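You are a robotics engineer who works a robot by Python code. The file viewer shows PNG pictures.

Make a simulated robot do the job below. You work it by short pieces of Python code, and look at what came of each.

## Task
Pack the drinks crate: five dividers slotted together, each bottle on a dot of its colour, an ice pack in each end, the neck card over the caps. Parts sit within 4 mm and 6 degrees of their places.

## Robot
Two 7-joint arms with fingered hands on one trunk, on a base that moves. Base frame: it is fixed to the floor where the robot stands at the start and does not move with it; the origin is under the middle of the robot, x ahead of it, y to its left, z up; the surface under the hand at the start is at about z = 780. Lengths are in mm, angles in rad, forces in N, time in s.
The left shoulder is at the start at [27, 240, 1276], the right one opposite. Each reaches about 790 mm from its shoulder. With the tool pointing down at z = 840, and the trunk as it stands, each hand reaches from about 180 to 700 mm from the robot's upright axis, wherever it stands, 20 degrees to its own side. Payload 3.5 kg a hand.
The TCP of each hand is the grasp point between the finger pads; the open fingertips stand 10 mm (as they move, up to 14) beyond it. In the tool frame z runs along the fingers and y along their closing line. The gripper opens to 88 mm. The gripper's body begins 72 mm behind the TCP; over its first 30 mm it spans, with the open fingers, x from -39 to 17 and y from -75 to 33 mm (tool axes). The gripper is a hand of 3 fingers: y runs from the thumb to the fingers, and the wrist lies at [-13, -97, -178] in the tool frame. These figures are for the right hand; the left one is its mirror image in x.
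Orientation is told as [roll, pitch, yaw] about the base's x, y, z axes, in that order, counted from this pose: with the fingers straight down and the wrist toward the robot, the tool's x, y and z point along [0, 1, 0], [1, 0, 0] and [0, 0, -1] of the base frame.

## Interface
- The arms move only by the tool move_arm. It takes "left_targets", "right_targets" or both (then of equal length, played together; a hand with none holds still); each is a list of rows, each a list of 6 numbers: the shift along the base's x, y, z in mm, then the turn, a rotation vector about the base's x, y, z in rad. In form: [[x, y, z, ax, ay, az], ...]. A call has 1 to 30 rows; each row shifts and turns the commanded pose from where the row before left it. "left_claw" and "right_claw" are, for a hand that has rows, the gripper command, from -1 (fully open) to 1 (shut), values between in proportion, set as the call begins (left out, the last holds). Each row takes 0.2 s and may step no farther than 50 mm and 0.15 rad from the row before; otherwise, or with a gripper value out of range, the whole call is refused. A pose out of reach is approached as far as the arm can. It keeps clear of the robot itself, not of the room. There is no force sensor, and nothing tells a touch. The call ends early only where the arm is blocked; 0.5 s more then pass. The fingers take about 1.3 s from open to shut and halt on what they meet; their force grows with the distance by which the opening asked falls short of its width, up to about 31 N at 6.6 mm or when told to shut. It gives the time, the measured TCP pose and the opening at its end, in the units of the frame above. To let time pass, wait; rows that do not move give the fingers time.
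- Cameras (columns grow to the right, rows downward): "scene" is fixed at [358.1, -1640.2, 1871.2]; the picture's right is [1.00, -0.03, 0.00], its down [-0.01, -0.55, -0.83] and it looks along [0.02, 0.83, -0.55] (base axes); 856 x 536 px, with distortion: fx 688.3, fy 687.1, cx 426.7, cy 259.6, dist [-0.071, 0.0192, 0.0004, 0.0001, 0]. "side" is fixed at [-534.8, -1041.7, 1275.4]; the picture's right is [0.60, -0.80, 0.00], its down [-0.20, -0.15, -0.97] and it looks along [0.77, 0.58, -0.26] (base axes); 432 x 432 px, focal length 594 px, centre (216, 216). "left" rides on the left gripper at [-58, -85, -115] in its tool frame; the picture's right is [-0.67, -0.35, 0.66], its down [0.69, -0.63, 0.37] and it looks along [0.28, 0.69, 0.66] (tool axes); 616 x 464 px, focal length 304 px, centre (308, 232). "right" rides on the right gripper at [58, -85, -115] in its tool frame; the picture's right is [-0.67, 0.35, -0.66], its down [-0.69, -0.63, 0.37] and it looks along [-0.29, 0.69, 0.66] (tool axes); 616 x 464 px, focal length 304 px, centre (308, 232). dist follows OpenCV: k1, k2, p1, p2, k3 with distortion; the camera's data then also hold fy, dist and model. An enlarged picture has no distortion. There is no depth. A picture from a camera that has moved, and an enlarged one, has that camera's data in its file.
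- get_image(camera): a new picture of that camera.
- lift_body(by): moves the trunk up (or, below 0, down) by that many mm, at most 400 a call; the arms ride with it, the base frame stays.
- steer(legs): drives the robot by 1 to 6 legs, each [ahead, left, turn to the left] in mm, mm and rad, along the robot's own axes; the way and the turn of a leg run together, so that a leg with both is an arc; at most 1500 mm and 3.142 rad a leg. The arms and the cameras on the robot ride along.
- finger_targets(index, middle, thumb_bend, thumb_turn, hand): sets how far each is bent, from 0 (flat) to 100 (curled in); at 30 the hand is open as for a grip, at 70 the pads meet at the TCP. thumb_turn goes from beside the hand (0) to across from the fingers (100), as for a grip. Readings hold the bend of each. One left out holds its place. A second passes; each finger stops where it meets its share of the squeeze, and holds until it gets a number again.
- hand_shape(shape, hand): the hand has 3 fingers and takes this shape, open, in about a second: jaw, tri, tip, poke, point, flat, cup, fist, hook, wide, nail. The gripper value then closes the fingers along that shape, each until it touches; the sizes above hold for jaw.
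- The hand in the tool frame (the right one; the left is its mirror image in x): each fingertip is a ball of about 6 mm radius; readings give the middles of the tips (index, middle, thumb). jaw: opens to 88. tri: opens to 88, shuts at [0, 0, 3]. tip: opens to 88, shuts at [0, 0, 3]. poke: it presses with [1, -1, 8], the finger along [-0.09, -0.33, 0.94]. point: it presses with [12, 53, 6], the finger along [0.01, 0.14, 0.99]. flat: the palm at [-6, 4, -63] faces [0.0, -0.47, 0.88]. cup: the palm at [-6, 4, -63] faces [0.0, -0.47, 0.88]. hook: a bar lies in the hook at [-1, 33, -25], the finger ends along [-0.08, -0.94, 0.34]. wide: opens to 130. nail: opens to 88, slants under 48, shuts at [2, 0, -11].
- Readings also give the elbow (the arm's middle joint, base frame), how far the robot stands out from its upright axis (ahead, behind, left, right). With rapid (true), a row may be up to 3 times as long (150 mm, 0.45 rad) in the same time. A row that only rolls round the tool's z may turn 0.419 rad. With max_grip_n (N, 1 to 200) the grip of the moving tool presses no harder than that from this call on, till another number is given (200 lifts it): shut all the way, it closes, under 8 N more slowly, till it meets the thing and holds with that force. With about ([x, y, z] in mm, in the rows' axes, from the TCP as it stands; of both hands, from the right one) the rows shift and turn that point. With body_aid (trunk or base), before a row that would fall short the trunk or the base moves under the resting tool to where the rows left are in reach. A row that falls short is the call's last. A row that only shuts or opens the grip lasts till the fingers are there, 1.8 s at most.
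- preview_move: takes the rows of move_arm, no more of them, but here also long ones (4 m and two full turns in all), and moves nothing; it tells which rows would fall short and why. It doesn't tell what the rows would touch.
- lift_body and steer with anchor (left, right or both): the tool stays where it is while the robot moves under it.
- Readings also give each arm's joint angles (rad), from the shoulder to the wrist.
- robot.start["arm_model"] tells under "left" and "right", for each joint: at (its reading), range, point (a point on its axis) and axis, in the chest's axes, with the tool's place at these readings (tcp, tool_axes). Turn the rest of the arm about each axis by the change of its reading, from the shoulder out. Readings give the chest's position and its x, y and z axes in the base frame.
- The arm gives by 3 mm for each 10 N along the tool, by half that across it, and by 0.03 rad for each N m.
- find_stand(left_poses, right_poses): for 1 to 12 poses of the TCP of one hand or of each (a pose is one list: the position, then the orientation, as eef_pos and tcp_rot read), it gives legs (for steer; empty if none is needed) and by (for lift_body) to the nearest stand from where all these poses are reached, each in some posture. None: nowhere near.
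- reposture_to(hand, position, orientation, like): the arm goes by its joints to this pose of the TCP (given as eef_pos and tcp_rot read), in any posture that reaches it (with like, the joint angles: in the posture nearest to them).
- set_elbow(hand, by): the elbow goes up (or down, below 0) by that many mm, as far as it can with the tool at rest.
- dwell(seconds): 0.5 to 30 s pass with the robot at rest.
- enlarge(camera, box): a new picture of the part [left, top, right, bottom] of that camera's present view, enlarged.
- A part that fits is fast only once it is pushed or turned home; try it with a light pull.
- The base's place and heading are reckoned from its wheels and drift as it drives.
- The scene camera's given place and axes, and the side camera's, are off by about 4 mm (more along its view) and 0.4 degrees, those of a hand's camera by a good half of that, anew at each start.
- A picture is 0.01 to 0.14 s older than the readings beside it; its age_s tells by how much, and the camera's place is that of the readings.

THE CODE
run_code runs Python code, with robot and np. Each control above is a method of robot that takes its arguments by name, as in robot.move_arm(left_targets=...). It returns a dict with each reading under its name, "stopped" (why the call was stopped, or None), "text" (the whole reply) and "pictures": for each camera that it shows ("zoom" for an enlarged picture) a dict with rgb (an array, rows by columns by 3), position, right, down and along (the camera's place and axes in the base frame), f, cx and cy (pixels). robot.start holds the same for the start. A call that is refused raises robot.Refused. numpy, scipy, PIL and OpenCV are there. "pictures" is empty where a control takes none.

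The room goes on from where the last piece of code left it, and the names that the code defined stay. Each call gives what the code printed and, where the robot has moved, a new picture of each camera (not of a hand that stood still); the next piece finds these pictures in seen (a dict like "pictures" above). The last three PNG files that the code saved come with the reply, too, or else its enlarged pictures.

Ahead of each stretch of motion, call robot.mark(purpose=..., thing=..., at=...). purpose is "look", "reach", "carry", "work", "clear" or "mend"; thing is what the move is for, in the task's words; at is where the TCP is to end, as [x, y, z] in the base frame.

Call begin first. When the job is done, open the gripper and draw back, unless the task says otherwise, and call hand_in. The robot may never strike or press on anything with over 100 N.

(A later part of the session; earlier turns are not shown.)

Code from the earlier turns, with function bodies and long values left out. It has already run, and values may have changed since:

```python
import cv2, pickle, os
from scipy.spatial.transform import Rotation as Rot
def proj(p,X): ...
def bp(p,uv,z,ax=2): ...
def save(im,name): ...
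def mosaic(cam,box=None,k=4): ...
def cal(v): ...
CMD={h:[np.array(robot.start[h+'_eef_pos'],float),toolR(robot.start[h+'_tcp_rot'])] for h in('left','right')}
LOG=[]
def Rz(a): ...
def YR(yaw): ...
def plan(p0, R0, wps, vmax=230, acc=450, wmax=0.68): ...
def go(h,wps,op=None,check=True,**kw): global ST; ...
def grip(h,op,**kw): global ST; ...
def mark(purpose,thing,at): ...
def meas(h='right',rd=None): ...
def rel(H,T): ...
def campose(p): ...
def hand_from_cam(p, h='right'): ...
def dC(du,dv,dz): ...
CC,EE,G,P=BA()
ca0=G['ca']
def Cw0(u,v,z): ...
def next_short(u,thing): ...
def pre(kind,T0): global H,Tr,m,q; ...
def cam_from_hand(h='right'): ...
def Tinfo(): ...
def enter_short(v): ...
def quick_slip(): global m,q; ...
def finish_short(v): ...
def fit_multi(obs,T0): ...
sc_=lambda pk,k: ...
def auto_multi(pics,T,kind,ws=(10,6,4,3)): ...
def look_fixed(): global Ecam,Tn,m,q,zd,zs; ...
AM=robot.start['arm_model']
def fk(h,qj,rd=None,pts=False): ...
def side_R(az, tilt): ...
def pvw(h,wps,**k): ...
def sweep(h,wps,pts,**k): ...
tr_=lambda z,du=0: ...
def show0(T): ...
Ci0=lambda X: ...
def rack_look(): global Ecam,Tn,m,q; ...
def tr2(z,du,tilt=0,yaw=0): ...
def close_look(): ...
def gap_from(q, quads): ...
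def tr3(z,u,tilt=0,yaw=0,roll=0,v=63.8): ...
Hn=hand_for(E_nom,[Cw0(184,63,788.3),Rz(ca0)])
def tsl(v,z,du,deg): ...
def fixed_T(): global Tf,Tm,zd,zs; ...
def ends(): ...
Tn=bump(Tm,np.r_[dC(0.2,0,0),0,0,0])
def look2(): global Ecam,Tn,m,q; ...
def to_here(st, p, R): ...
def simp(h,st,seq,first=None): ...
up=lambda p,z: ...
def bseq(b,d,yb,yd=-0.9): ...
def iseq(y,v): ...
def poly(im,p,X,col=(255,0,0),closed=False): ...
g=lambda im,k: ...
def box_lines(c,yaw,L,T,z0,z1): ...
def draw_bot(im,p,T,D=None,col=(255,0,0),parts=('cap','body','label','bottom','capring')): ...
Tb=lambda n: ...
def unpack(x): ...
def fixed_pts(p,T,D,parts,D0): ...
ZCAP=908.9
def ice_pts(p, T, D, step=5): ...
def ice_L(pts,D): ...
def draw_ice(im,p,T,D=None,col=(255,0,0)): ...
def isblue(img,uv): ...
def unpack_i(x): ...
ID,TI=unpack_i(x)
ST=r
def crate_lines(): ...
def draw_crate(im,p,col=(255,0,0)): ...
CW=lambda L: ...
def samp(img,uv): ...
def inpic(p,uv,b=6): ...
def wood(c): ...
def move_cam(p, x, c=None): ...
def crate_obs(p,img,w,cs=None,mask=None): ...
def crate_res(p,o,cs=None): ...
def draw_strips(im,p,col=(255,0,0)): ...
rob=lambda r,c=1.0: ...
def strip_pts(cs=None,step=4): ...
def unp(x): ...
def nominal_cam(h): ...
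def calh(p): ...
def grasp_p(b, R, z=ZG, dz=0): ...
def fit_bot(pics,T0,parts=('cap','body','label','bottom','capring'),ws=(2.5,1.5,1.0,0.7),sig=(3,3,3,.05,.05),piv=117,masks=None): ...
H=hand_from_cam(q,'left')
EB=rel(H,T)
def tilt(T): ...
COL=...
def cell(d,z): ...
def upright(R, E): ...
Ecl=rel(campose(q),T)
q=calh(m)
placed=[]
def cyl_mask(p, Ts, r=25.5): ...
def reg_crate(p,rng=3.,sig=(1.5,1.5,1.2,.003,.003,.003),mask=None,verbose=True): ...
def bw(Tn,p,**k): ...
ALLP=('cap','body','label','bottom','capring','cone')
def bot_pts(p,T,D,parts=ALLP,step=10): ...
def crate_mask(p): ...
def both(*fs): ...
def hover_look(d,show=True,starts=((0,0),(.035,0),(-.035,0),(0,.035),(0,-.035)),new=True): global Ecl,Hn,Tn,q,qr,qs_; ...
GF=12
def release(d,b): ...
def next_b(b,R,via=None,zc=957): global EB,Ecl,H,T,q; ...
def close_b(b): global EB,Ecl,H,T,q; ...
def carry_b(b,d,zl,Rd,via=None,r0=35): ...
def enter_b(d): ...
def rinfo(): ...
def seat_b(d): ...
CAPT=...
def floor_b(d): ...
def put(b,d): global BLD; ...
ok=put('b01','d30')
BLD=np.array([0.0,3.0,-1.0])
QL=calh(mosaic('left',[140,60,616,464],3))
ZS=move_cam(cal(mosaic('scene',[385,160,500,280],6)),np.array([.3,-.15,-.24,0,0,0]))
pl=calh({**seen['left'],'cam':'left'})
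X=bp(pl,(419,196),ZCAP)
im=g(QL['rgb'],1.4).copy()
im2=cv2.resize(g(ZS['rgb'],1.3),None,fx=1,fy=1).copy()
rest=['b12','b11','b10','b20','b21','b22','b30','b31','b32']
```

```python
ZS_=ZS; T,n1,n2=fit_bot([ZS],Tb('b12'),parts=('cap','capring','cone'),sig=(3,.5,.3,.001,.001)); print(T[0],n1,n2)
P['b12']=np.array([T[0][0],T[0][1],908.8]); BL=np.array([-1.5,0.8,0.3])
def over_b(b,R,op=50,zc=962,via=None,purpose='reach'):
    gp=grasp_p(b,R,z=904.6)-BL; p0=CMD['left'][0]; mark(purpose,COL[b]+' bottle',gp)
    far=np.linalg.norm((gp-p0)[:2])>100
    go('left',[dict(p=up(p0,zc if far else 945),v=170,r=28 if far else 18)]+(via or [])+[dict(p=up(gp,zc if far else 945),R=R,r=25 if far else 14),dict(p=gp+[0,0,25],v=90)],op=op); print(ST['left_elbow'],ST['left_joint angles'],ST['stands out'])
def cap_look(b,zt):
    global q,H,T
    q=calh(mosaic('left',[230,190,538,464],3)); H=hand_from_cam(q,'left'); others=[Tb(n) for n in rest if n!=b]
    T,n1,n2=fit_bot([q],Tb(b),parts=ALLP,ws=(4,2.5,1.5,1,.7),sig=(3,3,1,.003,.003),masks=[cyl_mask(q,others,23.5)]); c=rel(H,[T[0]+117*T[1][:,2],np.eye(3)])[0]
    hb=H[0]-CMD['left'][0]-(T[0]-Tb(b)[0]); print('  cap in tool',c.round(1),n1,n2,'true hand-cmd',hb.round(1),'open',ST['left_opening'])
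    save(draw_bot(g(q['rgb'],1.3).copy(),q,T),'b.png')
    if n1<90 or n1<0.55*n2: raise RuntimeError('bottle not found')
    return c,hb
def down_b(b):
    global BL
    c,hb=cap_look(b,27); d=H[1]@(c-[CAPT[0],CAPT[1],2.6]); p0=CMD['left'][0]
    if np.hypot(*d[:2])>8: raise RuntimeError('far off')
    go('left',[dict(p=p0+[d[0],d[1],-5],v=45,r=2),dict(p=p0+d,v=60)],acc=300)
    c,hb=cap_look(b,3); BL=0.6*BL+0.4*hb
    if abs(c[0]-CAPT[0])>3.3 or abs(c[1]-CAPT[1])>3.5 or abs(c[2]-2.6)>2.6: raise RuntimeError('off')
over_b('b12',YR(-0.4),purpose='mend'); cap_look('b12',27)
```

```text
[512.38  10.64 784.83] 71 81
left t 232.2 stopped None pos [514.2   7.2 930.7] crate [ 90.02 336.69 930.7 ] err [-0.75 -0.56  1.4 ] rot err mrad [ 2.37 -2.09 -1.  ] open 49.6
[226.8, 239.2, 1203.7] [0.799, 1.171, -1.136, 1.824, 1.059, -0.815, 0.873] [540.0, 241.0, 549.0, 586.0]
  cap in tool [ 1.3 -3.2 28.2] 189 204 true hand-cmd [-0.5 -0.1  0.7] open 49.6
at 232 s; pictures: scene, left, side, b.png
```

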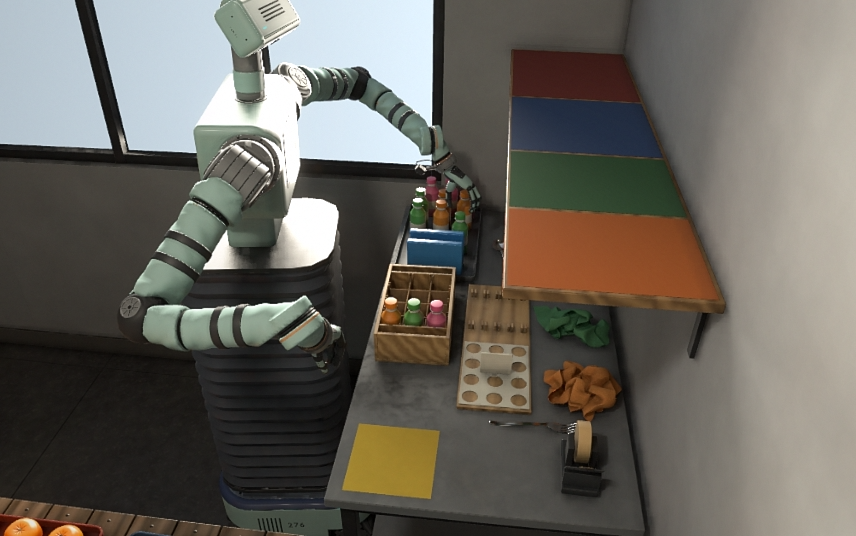

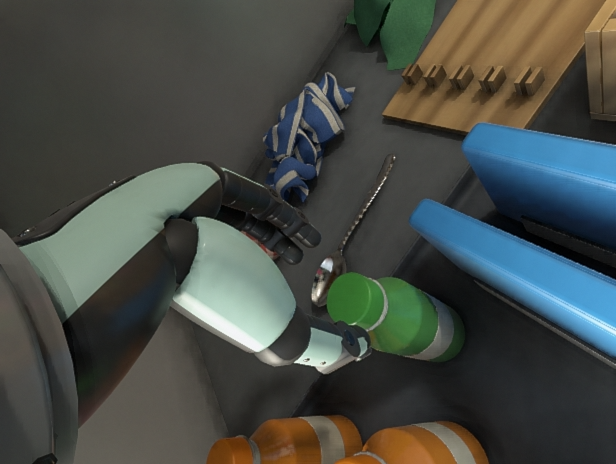

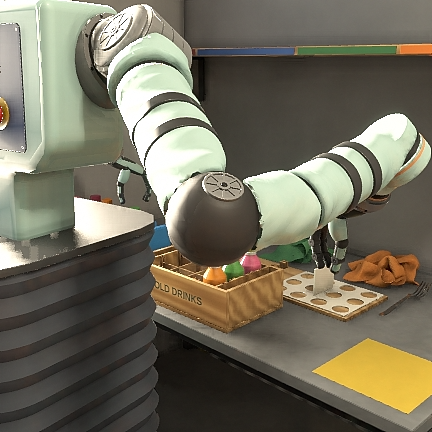

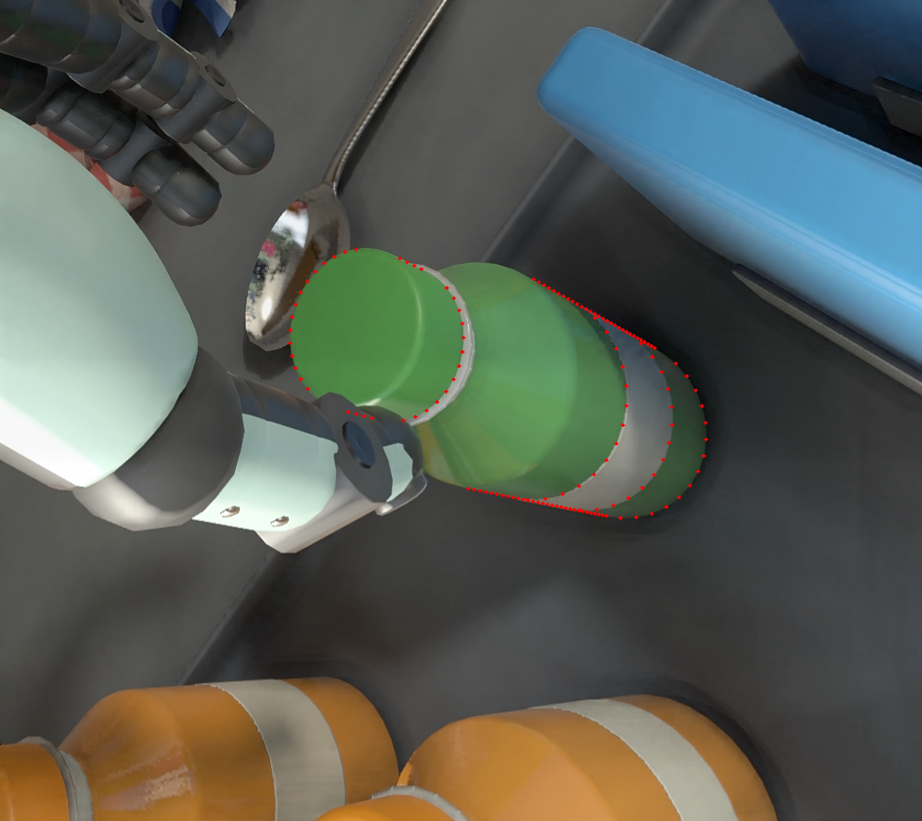

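```python
def close_b(b):
    global q,H,T,EB,Ecl
    grip('left',0,max_grip_n=GF)
    q=calh(mosaic('left',[230,190,538,464],3)); H=hand_from_cam(q,'left'); rest.remove(b)
    T,n1,n2=fit_bot([q],T,parts=ALLP,sig=(3,3,1,.03,.03),masks=[cyl_mask(q,[Tb(n) for n in rest],23.5)]); EB=rel(H,T); Ecl=rel(campose(q),T)
    print('  gripped: tilt',tilt(T).round(2),n1,n2,'cap in tool',rel(H,[T[0]+117*T[1][:,2],np.eye(3)])[0].round(1))
    save(draw_bot(g(q['rgb'],1.3).copy(),q,T),'b.png')
    if n1<90 or n1<0.5*n2 or np.abs(tilt(T)).max()>4 or ST['left_opening']<14: raise RuntimeError('grip')
mark('reach','green bottle',grasp_p('b12',YR(-0.4),z=904.6))
down_b('b12'); close_b('b12')
carry_b('b12','d22',1030,YR(-0.9))
ok=put('b12','d22'); print(ok)
```

```text
cap in tool [ 1.3 -3.2 28.2] 189 204 true hand-cmd [-0.5 -0.1  0.7] open 49.6
left t 233.2 stopped None pos [512.4   9.6 904.6] crate [ 87.95 338.87 904.6 ] err [-1.27  1.36  0.93] rot err mrad [ 2.76 -1.17  1.  ] open 49.7
  cap in tool [-0.4 -1.4  2.3] 181 200 true hand-cmd [-0.1  1.8  0.4] open 49.7
left t 234.9 stopped None pos [512.3   9.5 904.6] crate [ 87.86 338.76 904.6 ] err [-1.37  1.26  0.93] rot err mrad [ 2.76 -1.17  1.  ] open 22.2
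  tips [[-4.2, 15.7, 3.2], [8.6, 14.6, 3.0], [0.3, -20.0, 1.7]]
  gripped: tilt [-0.38 -0.06] 169 192 cap in tool [ 0.3 -3.4  2.5]
left t 239.0 stopped None pos [ 433.8 -353.5  990.4] crate [ 51.4  -30.84 990.4 ] err [-3.9   0.93  0.15] rot err mrad [ 1.15  0.85 -4.  ] open 20.4
[351.5, 14.5, 1183.2] [1.213, 0.386, -1.297, 1.749, 1.138, -1.255, 1.121]
  left reg shift [ 0.6 -0.1 -0.1] mrad [-0.7  0.5  1.2] inl 224 of 281
  right reg shift [-1.   0.  -0.9] mrad [-0.4  0.5  0.3] inl 440 of 464
  fit [442, 443, 435, 443, 438] 565 bottom off the cell [ -1.1   0.1 870.7] tilt [ 0.19 -0.72] hand-cmd [-1.1  0.8 -0.8] cap in tool [ 0.6 -3.1  1.8] tips [[-6.0, 15.1, 2.7], [8.6, 14.6, 3.0], [-0.9, -18.6, 1.8]]
  hand turn error (deg, crate axes) [ 0.06  0.16 -0.24] axis in tool [-0.38  0.11]
left t 240.3 stopped None pos [ 435.1 -352.8  958.1] crate [ 52.61 -30.   958.1 ] err [-2.92  1.38  0.5 ] rot err mrad [ 6.28 -2.15 -4.98] open 20.4
  left reg shift [-0.9 -1.   0.2] mrad [-1.9  2.2  0.7] inl 212 of 255
  right reg shift [-1.  -0.1 -0.9] mrad [-0.3  0.6  0.3] inl 446 of 476
  fit [335, 332, 334] 464 bottom off the cell [  1.4   0.6 839.1] tilt [-0.59 -0.41] hand-cmd [-0.2  1.8  0.3] cap in tool [ 0.4 -3.   1.8] tips [[-4.9, 14.6, 2.2], [8.6, 14.6, 3.0], [-0.9, -18.6, 1.8]]
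  hand turn error (deg, crate axes) [ 0.3  -0.09 -0.22] axis in tool [-0.75 -0.01]
left t 241.5 stopped None pos [ 436.8 -351.   911.9] crate [ 54.09 -28.01 911.9 ] err [-1.85  3.04  1.13] rot err mrad [ 7.01 -3.26  3.96] open 20.6
  left reg shift [-1.9 -0.4 -0.2] mrad [0.4 0.8 1.2] inl 130 of 196
  right reg shift [-0.9 -0.2 -1. ] mrad [-0.3  0.5  0.4] inl 454 of 484
  fit [235, 229, 233] 319 bottom off the cell [ -0.2   2.2 792.9] tilt [ 0.37 -0.35] hand-cmd [-0.7  3.1  1. ] cap in tool [ 0.8 -2.9  1.9] tips [[-4.9, 14.6, 2.2], [8.6, 14.6, 3.0], [-0.6, -19.3, 1.7]]
  hand turn error (deg, crate axes) [ 0.39 -0.2   0.31] axis in tool [-0.59  0.52]
left t 242.2 stopped None pos [ 436.6 -353.1  908. ] crate [ 54.14 -30.12 908.  ] err [-2.01  3.13  1.08] rot err mrad [ 6.23 -3.88  3.97] open 20.7
  left reg shift [-0.3 -0.6 -0.1] mrad [ 0.2 -0.2  0.7] inl 144 of 186
  right reg shift [-0.7 -0.4 -0.9] mrad [-0.2  0.9  0.3] inl 448 of 477
  fit [223, 228, 229] 311 bottom off the cell [  0.    0.3 789.5] tilt [ 0.23 -0.42] hand-cmd [-0.8  3.2  1. ] cap in tool [ 0.7 -3.1  1.4] tips [[-4.9, 14.6, 2.2], [8.6, 14.6, 3.0], [-0.6, -19.3, 1.7]]
  hand turn error (deg, crate axes) [ 0.4  -0.21  0.29] axis in tool [-0.74  0.47]
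True
at 242 s; pictures: scene, left, side, b.png, a.png
```

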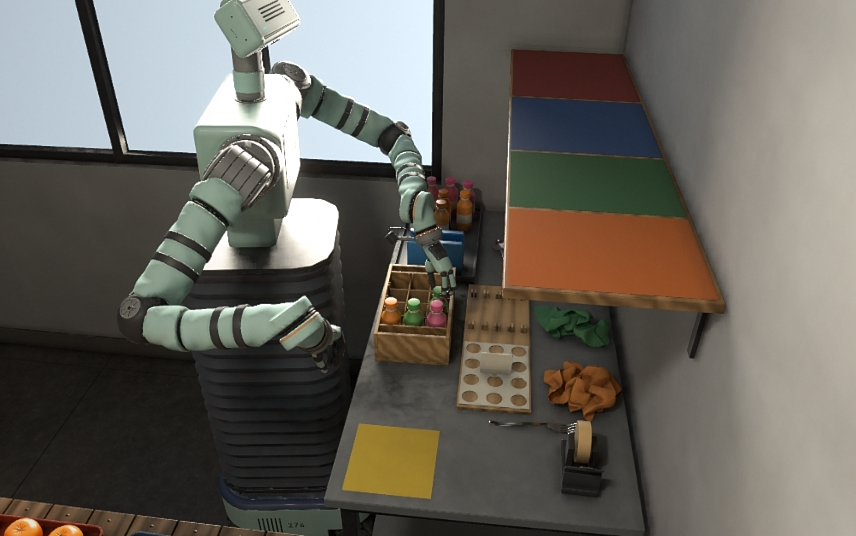

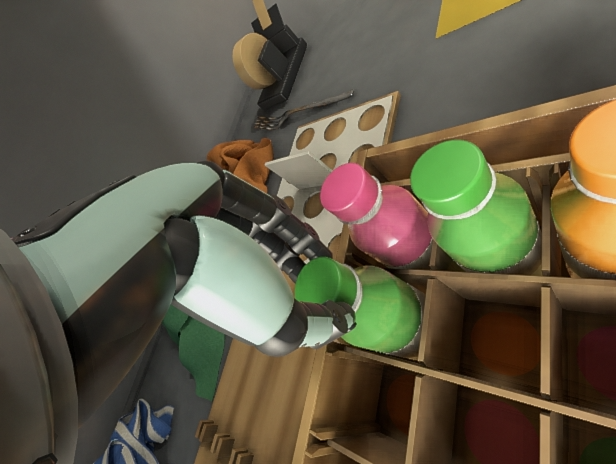

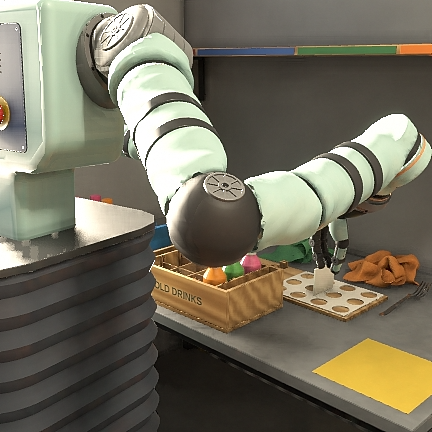

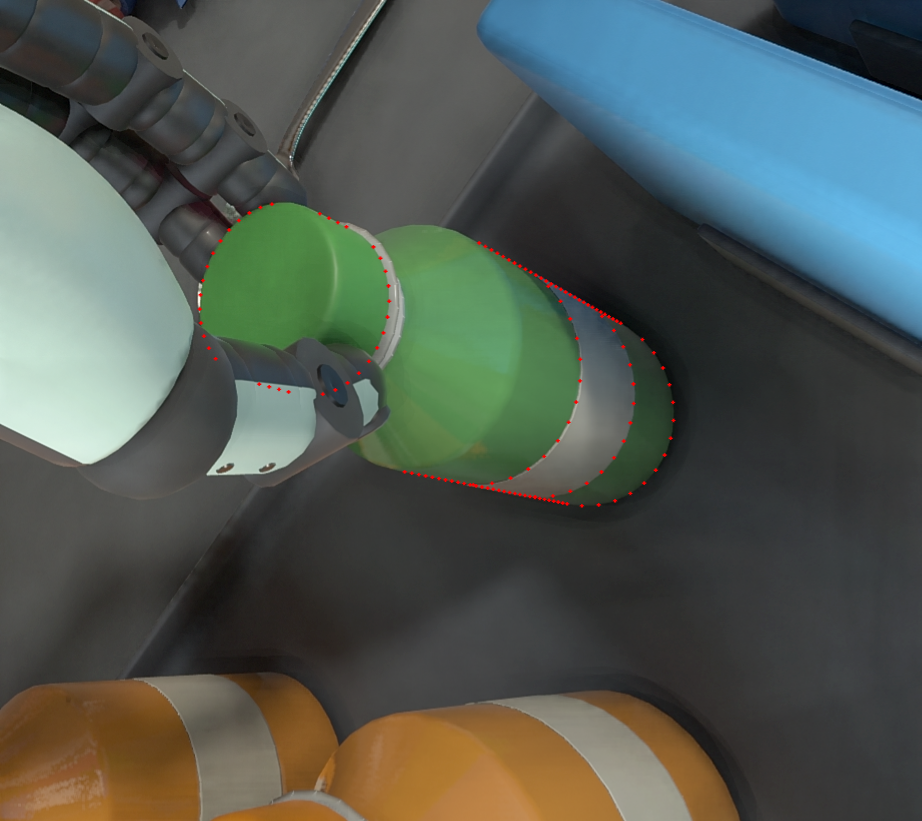

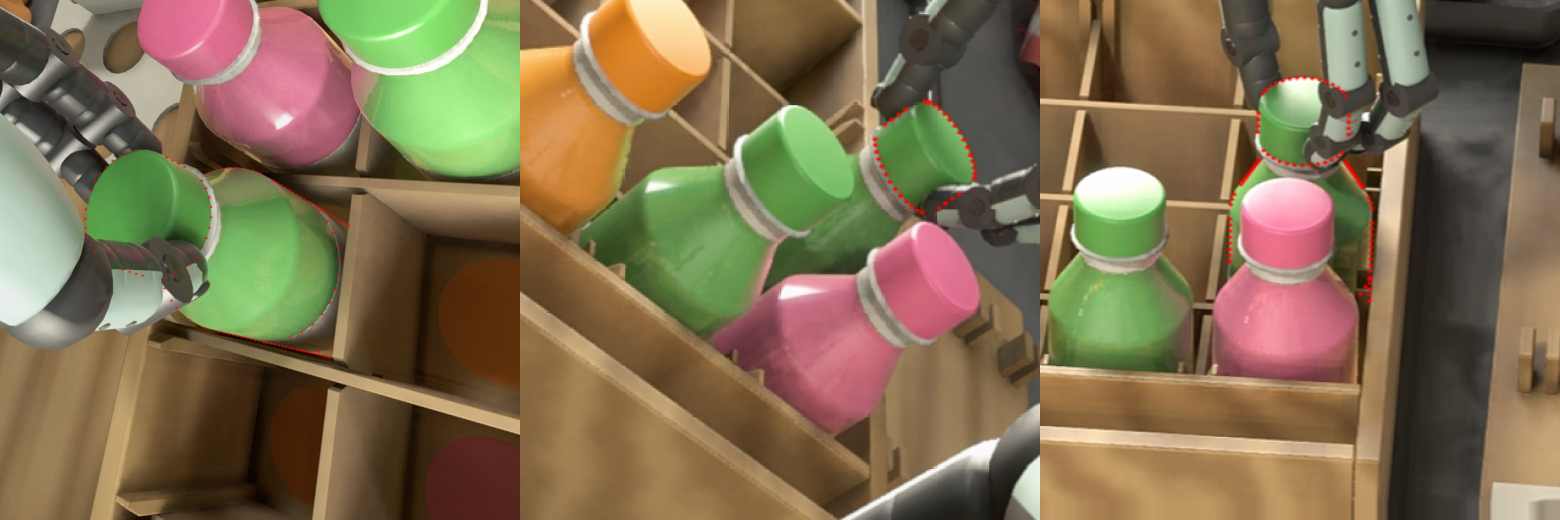

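```python
def release(d,b,op=50):
    mark('clear',COL[b]+' bottle',CMD['left'][0]+[0,0,45]); grip('left',op)
    placed.append((d,[Tn[0]*[1,1,0]+[0,0,789.3],np.eye(3)]))
def down_b(b):
    global BL
    c,hb=cap_look(b,27); d=H[1]@(c-[CAPT[0],CAPT[1],2.6])-[0.2,1.2,0]; p0=CMD['left'][0]
    if np.hypot(*d[:2])>8: raise RuntimeError('far off')
    go('left',[dict(p=p0+[d[0],d[1],-5],v=45,r=2),dict(p=p0+d,v=60)],acc=300)
    c,hb=cap_look(b,3); BL=0.6*BL+0.4*hb
    if abs(c[0]-CAPT[0])>3.3 or abs(c[1]-CAPT[1])>3.5 or abs(c[2]-2.6)>2.6: raise RuntimeError('off')
CAPT=np.array([1.3,-2.4]); BLD=np.array([-0.3,2.5,0.0]); BLC=np.array([-0.3,1.5,-0.3])
release('d22','b12')
over_b('b11',YR(-0.3),op=None); down_b('b11'); close_b('b11')
carry_b('b11','d21',1030,YR(-0.9))
ok=put('b11','d21'); print(ok)
```

```text
left t 243.7 stopped None pos [ 435.6 -353.5  909. ] crate [ 53.19 -30.64 909.  ] err [-3.01  2.73  2.08] rot err mrad [ 6.23 -3.88  3.97] open 49.4
  tips [[-4.4, 30.9, 4.4], [10.2, 31.5, 3.1], [-0.1, -32.2, 1.6]]
left t 247.5 stopped None pos [463.8  76.5 929.6] crate [ 32.02 399.77 929.6 ] err [-1.81  0.36  0.33] rot err mrad [ 5.6   4.55 -1.01] open 50.2
[170.9, 273.8, 1244.0] [0.702, 1.41, -1.175, 1.958, 0.941, -0.672, 0.988] [491.0, 241.0, 587.0, 586.0]
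  cap in tool [-0.1 -1.7 27.8] 188 204 true hand-cmd [-1.3  2.3  0.4] open 50.2
left t 248.5 stopped None pos [465.4  76.3 905.8] crate [ 33.63 399.75 905.8 ] err [-0.17  2.76  1.79] rot err mrad [ 5.6   4.55 -1.01] open 50.2
  cap in tool [ 2.1 -3.1  3.1] 177 200 true hand-cmd [-0.8  2.3  0.8] open 50.2
left t 250.2 stopped None pos [465.5  76.1 906. ] crate [ 33.75 399.57 906.  ] err [-0.07  2.56  1.99] rot err mrad [ 5.6   4.55 -1.01] open 22.0
  tips [[-6.0, 13.9, 2.9], [10.0, 15.8, 2.9], [0.5, -21.5, 3.2]]
  gripped: tilt [-0.62 -0.21] 173 185 cap in tool [ 2.  -4.5  3.1]
left t 254.5 stopped None pos [ 382.1 -349.1  991.2] crate [ -0.46 -32.38 991.2 ] err [-2.89  0.72  0.36] rot err mrad [ 3.57 -2.65  2.93] open 19.4
[351.9, 19.2, 1182.5] [1.208, 0.396, -1.351, 1.934, 1.089, -1.384, 1.34]
  left reg shift [-0.7 -2.1 -1. ] mrad [0.8 0.6 0.8] inl 268 of 365
  right reg shift [-0.6 -0.2 -0.7] mrad [-0.6  0.8  1. ] inl 333 of 355
  fit [444, 443, 445, 446, 444] 564 bottom off the cell [ -1.6  -2.1 871.1] tilt [ 0.57 -0.19] hand-cmd [-1.6  0.1 -0.3] cap in tool [ 1.8 -3.4  2.4] tips [[-6.2, 13.8, 2.4], [9.4, 16.1, 3.0], [-1.0, -19.2, 2.3]]
  hand turn error (deg, crate axes) [ 0.19 -0.13  0.17] axis in tool [ 0.59 -0.29]
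left t 255.7 stopped None pos [ 382.5 -345.7  958.5] crate [ -0.46 -28.96 958.5 ] err [-2.56  2.9   0.75] rot err mrad [-0.08 -2.13  3.94] open 19.4
  left reg shift [-1.6  0.1 -0.3] mrad [1.6 1.2 0. ] inl 250 of 343
  right reg shift [-0.7 -0.3 -0.9] mrad [-0.2  0.7  0.8] inl 336 of 358
  fit [313, 311, 313] 475 bottom off the cell [ -0.3   1.9 837.9] tilt [ 0.03 -0.08] hand-cmd [-1.   2.9 -0.7] cap in tool [ 2.  -3.4  2.1] tips [[-6.2, 13.8, 2.4], [9.4, 16.1, 3.0], [-1.0, -19.2, 2.3]]
  hand turn error (deg, crate axes) [ 0.1  -0.12  0.19] axis in tool [ 0.48 -0.16]
left t 256.9 stopped None pos [ 382.7 -346.5  912.2] crate [ -0.17 -29.73 912.2 ] err [-3.18  3.9   0.04] rot err mrad [ 1.41 -1.71  3.94] open 19.4
  left reg shift [-1.1 -1.1  0.6] mrad [0.3 0.3 2.6] inl 220 of 266
  right reg shift [-0.5 -0.2 -1.2] mrad [-0.   0.8  0.9] inl 354 of 386
  fit [231, 225, 228] 319 bottom off the cell [  0.5   0.4 791.9] tilt [ 0.06 -0.01] hand-cmd [-1.2  3.3 -0.6] cap in tool [ 2.  -3.4  2.7] tips [[-6.2, 13.8, 2.4], [9.4, 16.1, 3.0], [-1.0, -19.2, 2.3]]
  hand turn error (deg, crate axes) [0.12 0.1  0.25] axis in tool [ 0.39 -0.27]
left t 257.6 stopped None pos [ 380.6 -347.   910.1] crate [ -2.19 -30.47 910.1 ] err [-4.75  3.79  0.82] rot err mrad [ 1.41 -1.71  3.94] open 19.4
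  left reg shift [-0.9 -1.2 -0.2] mrad [0.2 1.1 2.6] inl 213 of 261
  right reg shift [-0.5 -0.2 -1.1] mrad [0.  0.8 0.9] inl 364 of 394
  fit [220, 161, 218] 302 bottom off the cell [  0.3  -0.  789.6] tilt [0.13 0.07] hand-cmd [-0.8  3.4  0. ] cap in tool [ 2.1 -3.4  2.7] tips [[-6.2, 13.8, 2.4], [9.4, 16.1, 3.0], [-1.0, -19.2, 2.3]]
  hand turn error (deg, crate axes) [0.18 0.05 0.24] axis in tool [ 0.57 -0.29]
True
at 258 s; pictures: scene, left, side, b.png, a.png
```

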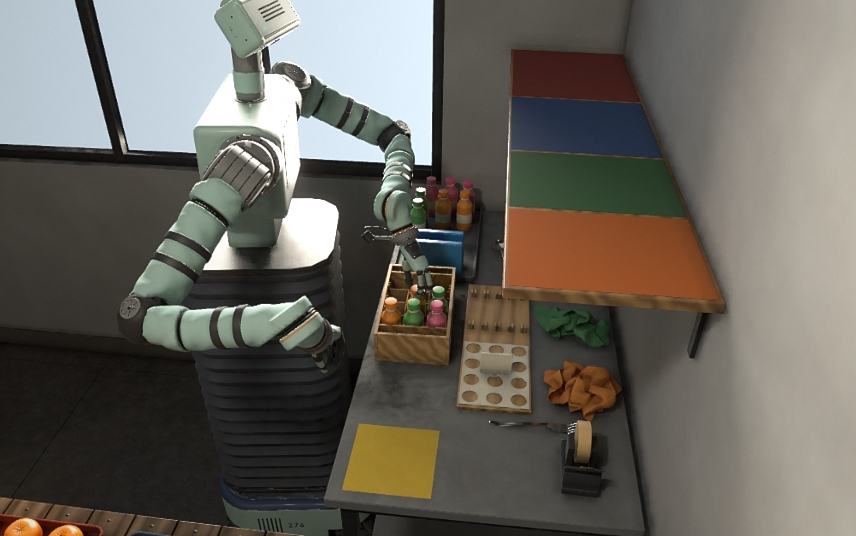

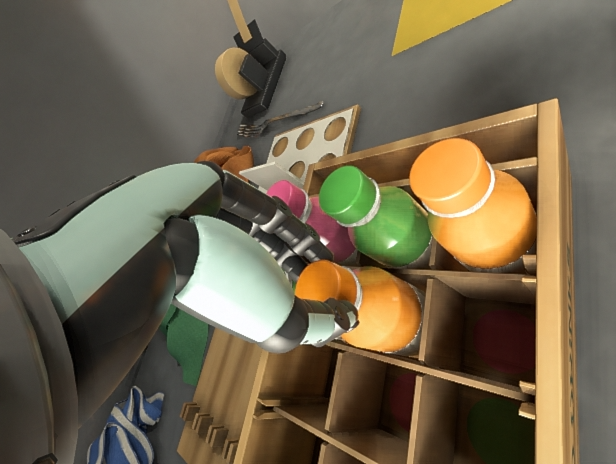

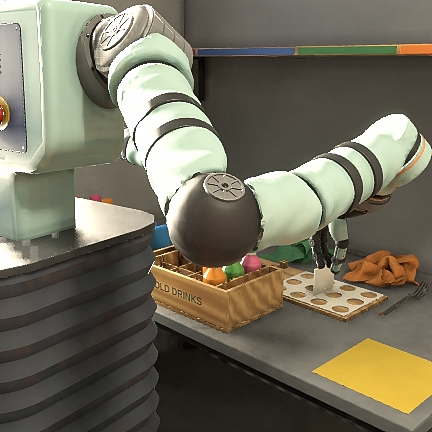

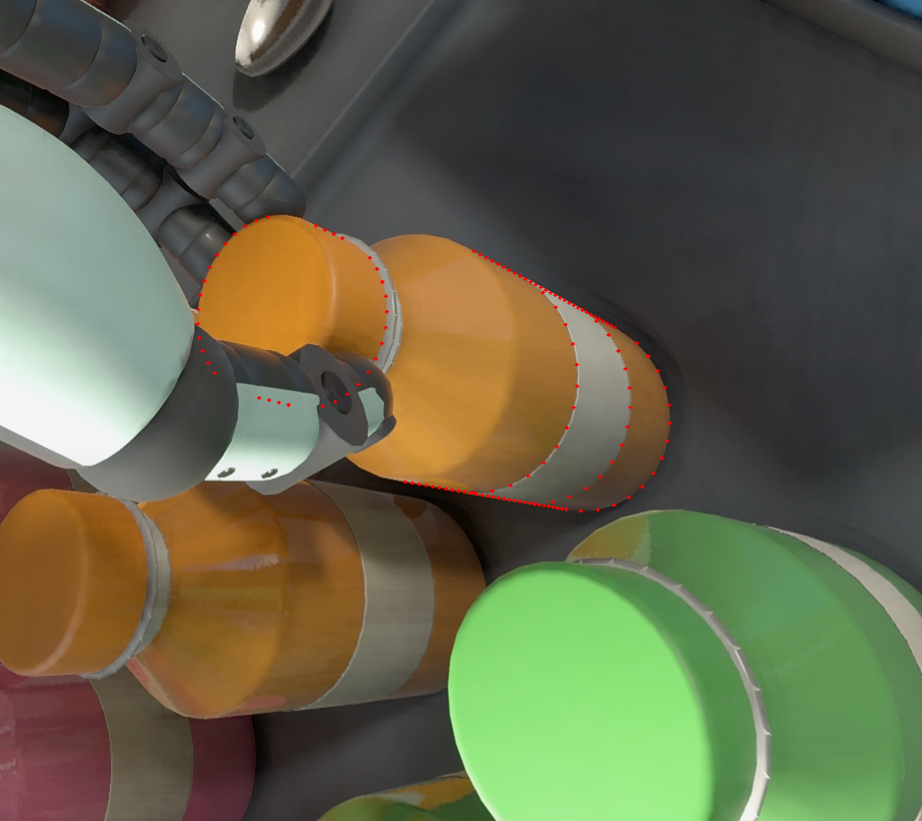

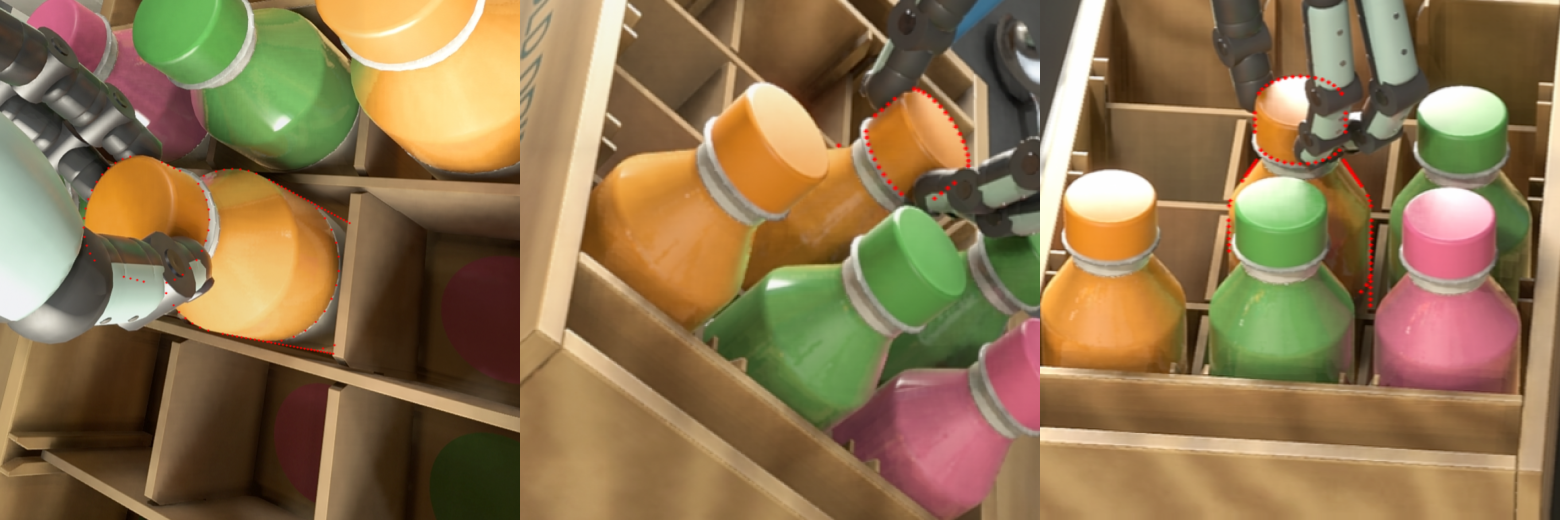

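```python
def enter_b(d):
    dr=0.85*(BLD-(Hn[0]-CMD['left'][0])); dr[2]=0
    go('left',[bw(Tn,cell(d,Tn[0][2]-5)-dr*0.7,v=35,r=2),bw(Tn,cell(d,852)-dr,v=55,r=2),bw(Tn,cell(d,838)-dr,v=40)],acc=250)
    e,fr=hover_look(d,starts=((0,0),(.02,0),(0,.02)))
    if e[2]>841.5 or np.abs(e[:2]).max()>3.2 or fr<0.45 or np.abs(tilt(Tn)).max()>3: raise RuntimeError('entry')
def floor_b(d):
    k=dC(0.6,-0.6,0)
    go('left',[bw(Tn,cell(d,828)+k/2,v=60,r=4),bw(Tn,cell(d,792.3)+k,v=90)],acc=300)
    e,fr=hover_look(d,starts=((0,0),(.02,0),(0,.02))); rinfo()
    if e[2]>796 or fr<0.45: raise RuntimeError('floor')
CAPT=np.array([1.3,-2.6]); BLC=np.array([-0.7,1.5,-0.3])
release('d21','b11')
over_b('b22',YR(-0.15),op=None); down_b('b22'); close_b('b22')
carry_b('b22','d12',1030,YR(-0.9))
ok=put('b22','d12'); print(ok)
```

```text
left t 259.1 stopped None pos [ 380.6 -346.9  910.5] crate [ -2.21 -30.37 910.5 ] err [-4.75  3.89  1.22] rot err mrad [ 2.66 -3.28  3.94] open 50.9
  tips [[-5.0, 30.3, 3.8], [9.1, 30.8, 3.1], [0.2, -32.1, 2.8]]
left t 262.6 stopped None pos [534.7 137.7 929.2] crate [ 95.45 468.68 929.2 ] err [-3.43  4.12  0.14] rot err mrad [ 0.45  2.97 -3.  ] open 51.3
[206.3, 254.8, 1250.1] [0.869, 1.335, -1.293, 1.614, 1.189, -0.576, 0.794] [562.0, 241.0, 570.0, 586.0]
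  cap in tool [-2.6  0.1 27.2] 187 206 true hand-cmd [-3.1  5.3 -0.2] open 51.3
left t 264.2 stopped None pos [538.3 131.2 904.2] crate [ 99.77 462.63 904.2 ] err [-1.62  3.04 -0.26] rot err mrad [ 0.45  2.97 -3.  ] open 51.3
  cap in tool [ 3.3 -3.9  1.4] 167 188 true hand-cmd [-1.7  4.5 -1.3] open 51.3
left t 266.1 stopped None pos [538.3 131.3 904.1] crate [ 99.76 462.73 904.1 ] err [-1.62  3.14 -0.36] rot err mrad [ 0.45  2.97 -3.  ] open 18.8
  tips [[-4.6, 13.7, 3.7], [10.2, 16.3, 3.3], [-0.5, -20.0, 2.9]]
  gripped: tilt [ 0.42 -0.11] 165 189 cap in tool [ 3.  -3.2  0.9]
left t 269.7 stopped None pos [ 445.3 -301.   989.8] crate [ 56.82  22.63 989.8 ] err [3.   2.17 1.08] rot err mrad [ 4.38 -5.34  0.02] open 18.7
[354.7, 64.2, 1214.1] [1.257, 0.569, -1.381, 1.861, 1.129, -1.121, 1.114]
  left reg shift [-1.9  0.3  0.6] mrad [-0.4  2.2  1.6] inl 194 of 224
  right reg shift [-0.8  0.1 -0.8] mrad [-0.6  0.6  0.6] inl 373 of 395
  fit [404, 403, 405, 400, 407] 557 bottom off the cell [  2.8   0.1 872.5] tilt [0.65 0.39] hand-cmd [3.6 1.5 1.7] cap in tool [ 3.2 -3.5  1. ] tips [[-4.5, 13.2, 3.6], [8.8, 14.8, 3.8], [-0.5, -20.0, 2.9]]
  hand turn error (deg, crate axes) [ 0.22 -0.14  0.04] axis in tool [0.88 0.37]
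left t 271.2 stopped None pos [ 441.6 -303.1  955.4] crate [ 53.38  20.12 955.4 ] err [-0.15  1.57  1.24] rot err mrad [-0.1   2.3  -0.94] open 18.7
  left reg shift [-0.4 -0.7  1.1] mrad [-1.7  0.9  2.1] inl 172 of 204
  right reg shift [-0.7 -0.1 -1. ] mrad [-0.2  0.7  0.8] inl 371 of 393
  fit [332, 335, 333] 455 bottom off the cell [ -0.1  -1.9 836.4] tilt [0.47 0.49] hand-cmd [0.6 1.5 0.5] cap in tool [ 3.3 -3.5  1.3] tips [[-4.5, 13.2, 3.6], [8.8, 14.8, 3.8], [-0.5, -20.0, 2.9]]
  hand turn error (deg, crate axes) [-0.07  0.13  0.02] axis in tool [1.16 0.37]
left t 272.4 stopped None pos [ 438.7 -301.9  909.4] crate [ 50.37  20.98 909.4 ] err [-2.85  2.44 -0.57] rot err mrad [ 3.43 -4.03  0.19] open 18.8
  left reg shift [-1.   0.1 -0.1] mrad [-1.6  2.9  1.3] inl 158 of 200
  right reg shift [-0.9 -0.1 -1. ] mrad [-0.2  0.4  0.1] inl 376 of 409
  fit [226, 220, 221] 301 bottom off the cell [ -0.3  -1.3 792.6] tilt [-0.44  0.35] hand-cmd [-0.6  1.8  0.8] cap in tool [ 2.7 -3.9  1.3] tips [[-4.5, 13.2, 3.6], [8.8, 14.8, 3.8], [-0.5, -20.1, 3.4]]
  hand turn error (deg, crate axes) [ 0.22 -0.15  0.04] axis in tool [ 1.49 -0.19]
left t 273.2 stopped None pos [ 441.1 -301.4  907.6] crate [ 52.69  21.75 907.6 ] err [-0.89  1.64  1.19] rot err mrad [ 2.65 -4.65  0.2 ] open 18.8
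  left reg shift [ 0.4 -0.2  0.2] mrad [-1.   1.4 -0. ] inl 158 of 194
  right reg shift [-0.5 -0.1 -0.9] mrad [-0.3  0.8  0.6] inl 386 of 408
  fit [226, 223, 224] 298 bottom off the cell [  1.    0.  789.3] tilt [-0.45  0.15] hand-cmd [0.4 1.4 0.9] cap in tool [ 2.7 -3.8  1.1] tips [[-4.5, 13.2, 3.6], [8.8, 14.8, 3.8], [-0.5, -20.1, 3.4]]
  hand turn error (deg, crate axes) [ 0.17 -0.14  0.01] axis in tool [ 1.31 -0.03]
True
at 273 s; pictures: scene, left, side, b.png, a.png
```

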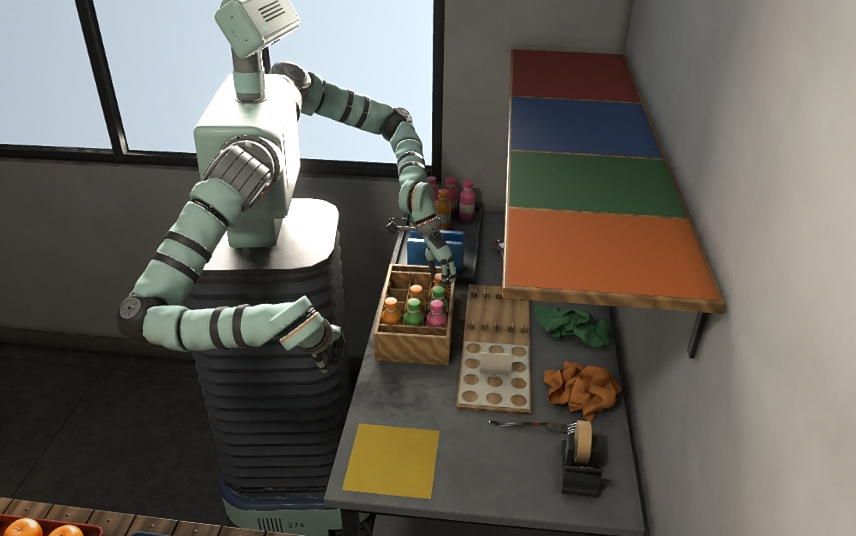

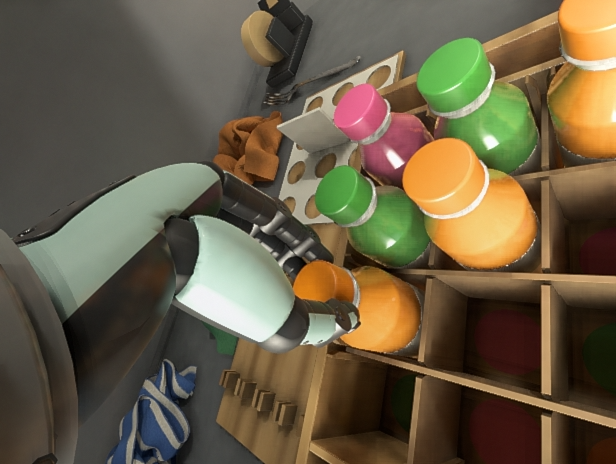

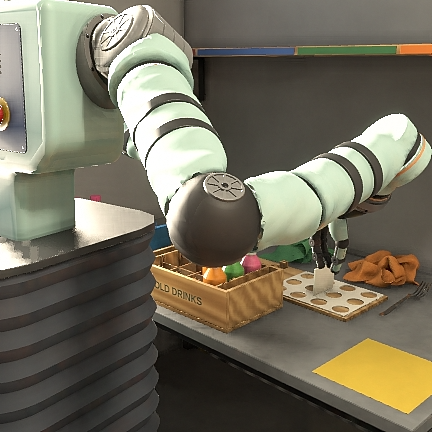

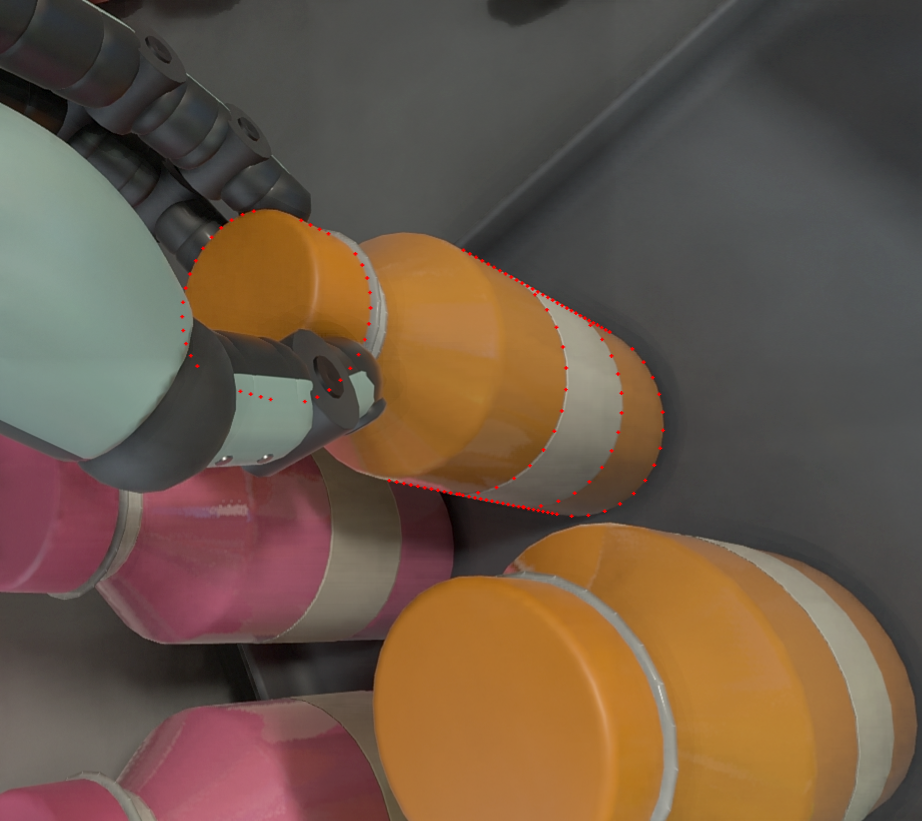

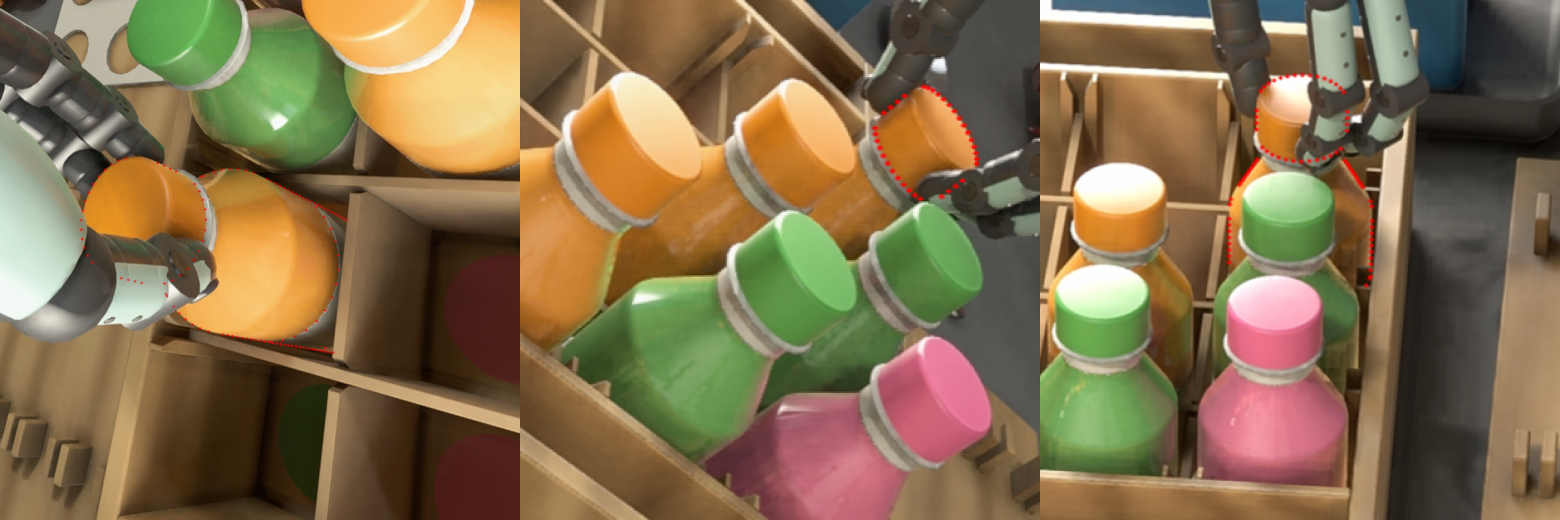

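```python
def jac(h,qj,rd=None):
    p,R=fk(h,qj,rd); J=np.zeros((6,7))
    for i in range(7):
        dq=np.array(qj,float); dq[i]+=1e-4; p2,R2=fk(h,dq,rd); J[:,i]=np.r_[(p2-p)/300,Rot.from_matrix(R2@R.T).as_rotvec()]/1e-4
    return p,R,J
def track(h,q0,rows,rd=None,k=0.0):
    qj=np.array(q0,float); p,R=fk(h,qj,rd); out=[]; mid=np.mean(AM[h]['range'],1); half=np.ptp(AM[h]['range'],axis=1)/2
    for w in rows:
        for s in range(2):
            p=p+np.array(w[:3])/2; R=Rot.from_rotvec(np.array(w[3:])/2).as_matrix()@R
            for it in range(3):
                pc,Rc,J=jac(h,qj,rd); Jp=np.linalg.pinv(J); qj=qj+Jp@np.r_[(p-pc)/300,Rot.from_matrix(R@Rc.T).as_rotvec()]
                if it==0: qj=qj-k*(np.eye(7)-Jp@J)@((qj-mid)/half**2)
        out.append(qj.copy())
    return np.array(out)
i0=[i for i,l in enumerate(LOG) if l['time'] in (259.1,243.7,224.4,210.3,196.1,266.1,250.2)]
for i in i0:
    a,b=LOG[i],LOG[i+1]; Ha,Hb=meas('left',a),meas('left',b); zc=962 if Ha[0][1]<-200 else 1030
    rows=plan(*Ha,[dict(p=up(Ha[0],zc),r=28),dict(p=up(Hb[0],zc),R=Hb[1],r=25),dict(p=Hb[0])])
    print(a['time'],'real',b['left_joint angles'])
    for k in (0,0.03): print('   k',k,track('left',a['left_joint angles'],rows,a,k)[-1].round(2))
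```

```text
196.1 real [0.267, 1.3, -0.768, 2.079, 1.246, -0.712, 0.18]
   k 0 [ 0.21  1.27 -0.69  2.08  1.27 -0.76  0.15]
   k 0.03 [ 0.23  1.28 -0.72  2.08  1.26 -0.74  0.16]
210.3 real [0.504, 1.196, -0.937, 1.983, 0.911, -0.869, 0.908]
   k 0 [ 0.5   1.2  -0.94  1.98  0.91 -0.86  0.9 ]
   k 0.03 [ 0.49  1.19 -0.91  1.98  0.92 -0.88  0.89]
224.4 real [0.771, 1.189, -1.152, 1.658, 1.098, -0.684, 0.771]
   k 0 [ 0.75  1.19 -1.12  1.66  1.1  -0.69  0.75]
   k 0.03 [ 0.71  1.17 -1.06  1.66  1.12 -0.72  0.73]
243.7 real [0.702, 1.41, -1.175, 1.958, 0.941, -0.672, 0.988]
   k 0 [ 0.7   1.41 -1.18  1.96  0.93 -0.66  0.99]
   k 0.03 [ 0.65  1.4  -1.12  1.96  0.96 -0.69  0.96]
250.2 real [1.208, 0.396, -1.351, 1.934, 1.089, -1.384, 1.34]
   k 0 [ 1.22  0.39 -1.36  1.92  1.08 -1.37  1.35]
   k 0.03 [ 1.18  0.38 -1.33  1.92  1.09 -1.4   1.33]
259.1 real [0.869, 1.335, -1.293, 1.614, 1.189, -0.576, 0.794]
   k 0 [ 0.9   1.34 -1.33  1.61  1.2  -0.55  0.78]
   k 0.03 [ 0.83  1.33 -1.23  1.61  1.21 -0.6   0.75]
266.1 real [1.257, 0.569, -1.381, 1.861, 1.129, -1.121, 1.114]
   k 0 [ 1.26  0.57 -1.39  1.85  1.13 -1.11  1.11]
   k 0.03 [ 1.21  0.56 -1.33  1.85  1.13 -1.16  1.08]
at 273 s; pictures: none, as the robot has not moved
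```

```python
import inspect,time
def simpick(q0,p0,R0,b,R,zc=962):
    gp=grasp_p(b,R,z=904.6)
    rows=plan(p0,R0,[dict(p=up(p0,zc),v=170,r=28),dict(p=up(gp,zc),R=R,r=25),dict(p=gp,v=90)])
    Q=track('left',q0,rows); return Q,gp
def simcarry(q0,p0,R0,d,Rd,zl):
    hov=cell(d,905)
    rows=plan(p0,R0,[dict(p=up(p0,zl),r=35),dict(p=up(hov,1025),R=Rd,r=18),dict(p=hov,v=80)])
    return track('left',q0,rows),hov
qq=np.array(ST['left_joint angles']); p0,R0=CMD['left']
for b,yw,d in [('b32',.15,'d20'),('b30',.3,'d11'),('b10',.1,'d10'),('b20',-.3,'d02'),('b31',.15,'d01'),('b21',.1,'d00')]:
    Q,gp=simpick(qq,p0,R0,b,YR(yw)); _,_,J=fk('left',Q[-1],pts=True)
    print(b,Q[-1].round(2),'elbow',J[3].round(0),'v_old',(Ci0(J[3]) if False else (Rz(-ca0)@J[3])[1].round(0)),'wrist',J[5].round(0))
    Q2,hov=simcarry(Q[-1],gp,YR(yw),d,YR(-0.9),1042); _,_,J=fk('left',Q2[-1],pts=True)
    print('   ',d,Q2[-1].round(2),'elbow',J[3].round(0),'min|j6|',np.abs(np.r_[Q[:,5],Q2[:,5]]).min().round(2))
    qq=Q2[-1]; p0,R0=hov,YR(-0.9)
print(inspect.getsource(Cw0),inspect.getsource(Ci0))
```

```text
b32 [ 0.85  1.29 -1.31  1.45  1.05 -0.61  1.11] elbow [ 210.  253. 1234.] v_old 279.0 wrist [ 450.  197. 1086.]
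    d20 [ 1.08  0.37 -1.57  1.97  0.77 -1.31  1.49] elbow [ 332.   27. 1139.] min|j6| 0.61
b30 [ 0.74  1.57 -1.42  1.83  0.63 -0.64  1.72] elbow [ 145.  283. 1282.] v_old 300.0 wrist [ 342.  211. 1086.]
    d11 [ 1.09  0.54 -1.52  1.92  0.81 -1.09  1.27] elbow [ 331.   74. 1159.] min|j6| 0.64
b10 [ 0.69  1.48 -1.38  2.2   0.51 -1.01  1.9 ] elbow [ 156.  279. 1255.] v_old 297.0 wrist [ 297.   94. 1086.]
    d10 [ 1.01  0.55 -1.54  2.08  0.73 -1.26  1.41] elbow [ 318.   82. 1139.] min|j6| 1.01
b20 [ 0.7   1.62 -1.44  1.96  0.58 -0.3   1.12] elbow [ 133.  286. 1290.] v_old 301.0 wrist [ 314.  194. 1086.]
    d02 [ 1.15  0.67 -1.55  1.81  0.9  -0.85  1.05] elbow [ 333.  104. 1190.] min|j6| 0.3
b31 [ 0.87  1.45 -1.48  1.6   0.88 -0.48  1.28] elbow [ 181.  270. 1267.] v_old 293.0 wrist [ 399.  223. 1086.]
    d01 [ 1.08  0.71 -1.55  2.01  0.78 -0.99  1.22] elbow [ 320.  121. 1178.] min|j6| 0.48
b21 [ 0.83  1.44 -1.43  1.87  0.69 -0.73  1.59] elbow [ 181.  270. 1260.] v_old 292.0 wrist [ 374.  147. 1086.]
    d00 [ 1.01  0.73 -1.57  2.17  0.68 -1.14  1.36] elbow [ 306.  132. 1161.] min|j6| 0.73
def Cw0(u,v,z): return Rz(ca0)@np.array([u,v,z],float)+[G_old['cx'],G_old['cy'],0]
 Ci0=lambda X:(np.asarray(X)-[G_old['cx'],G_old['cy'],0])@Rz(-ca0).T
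at 273 s; pictures: none, as the robot has not moved
```

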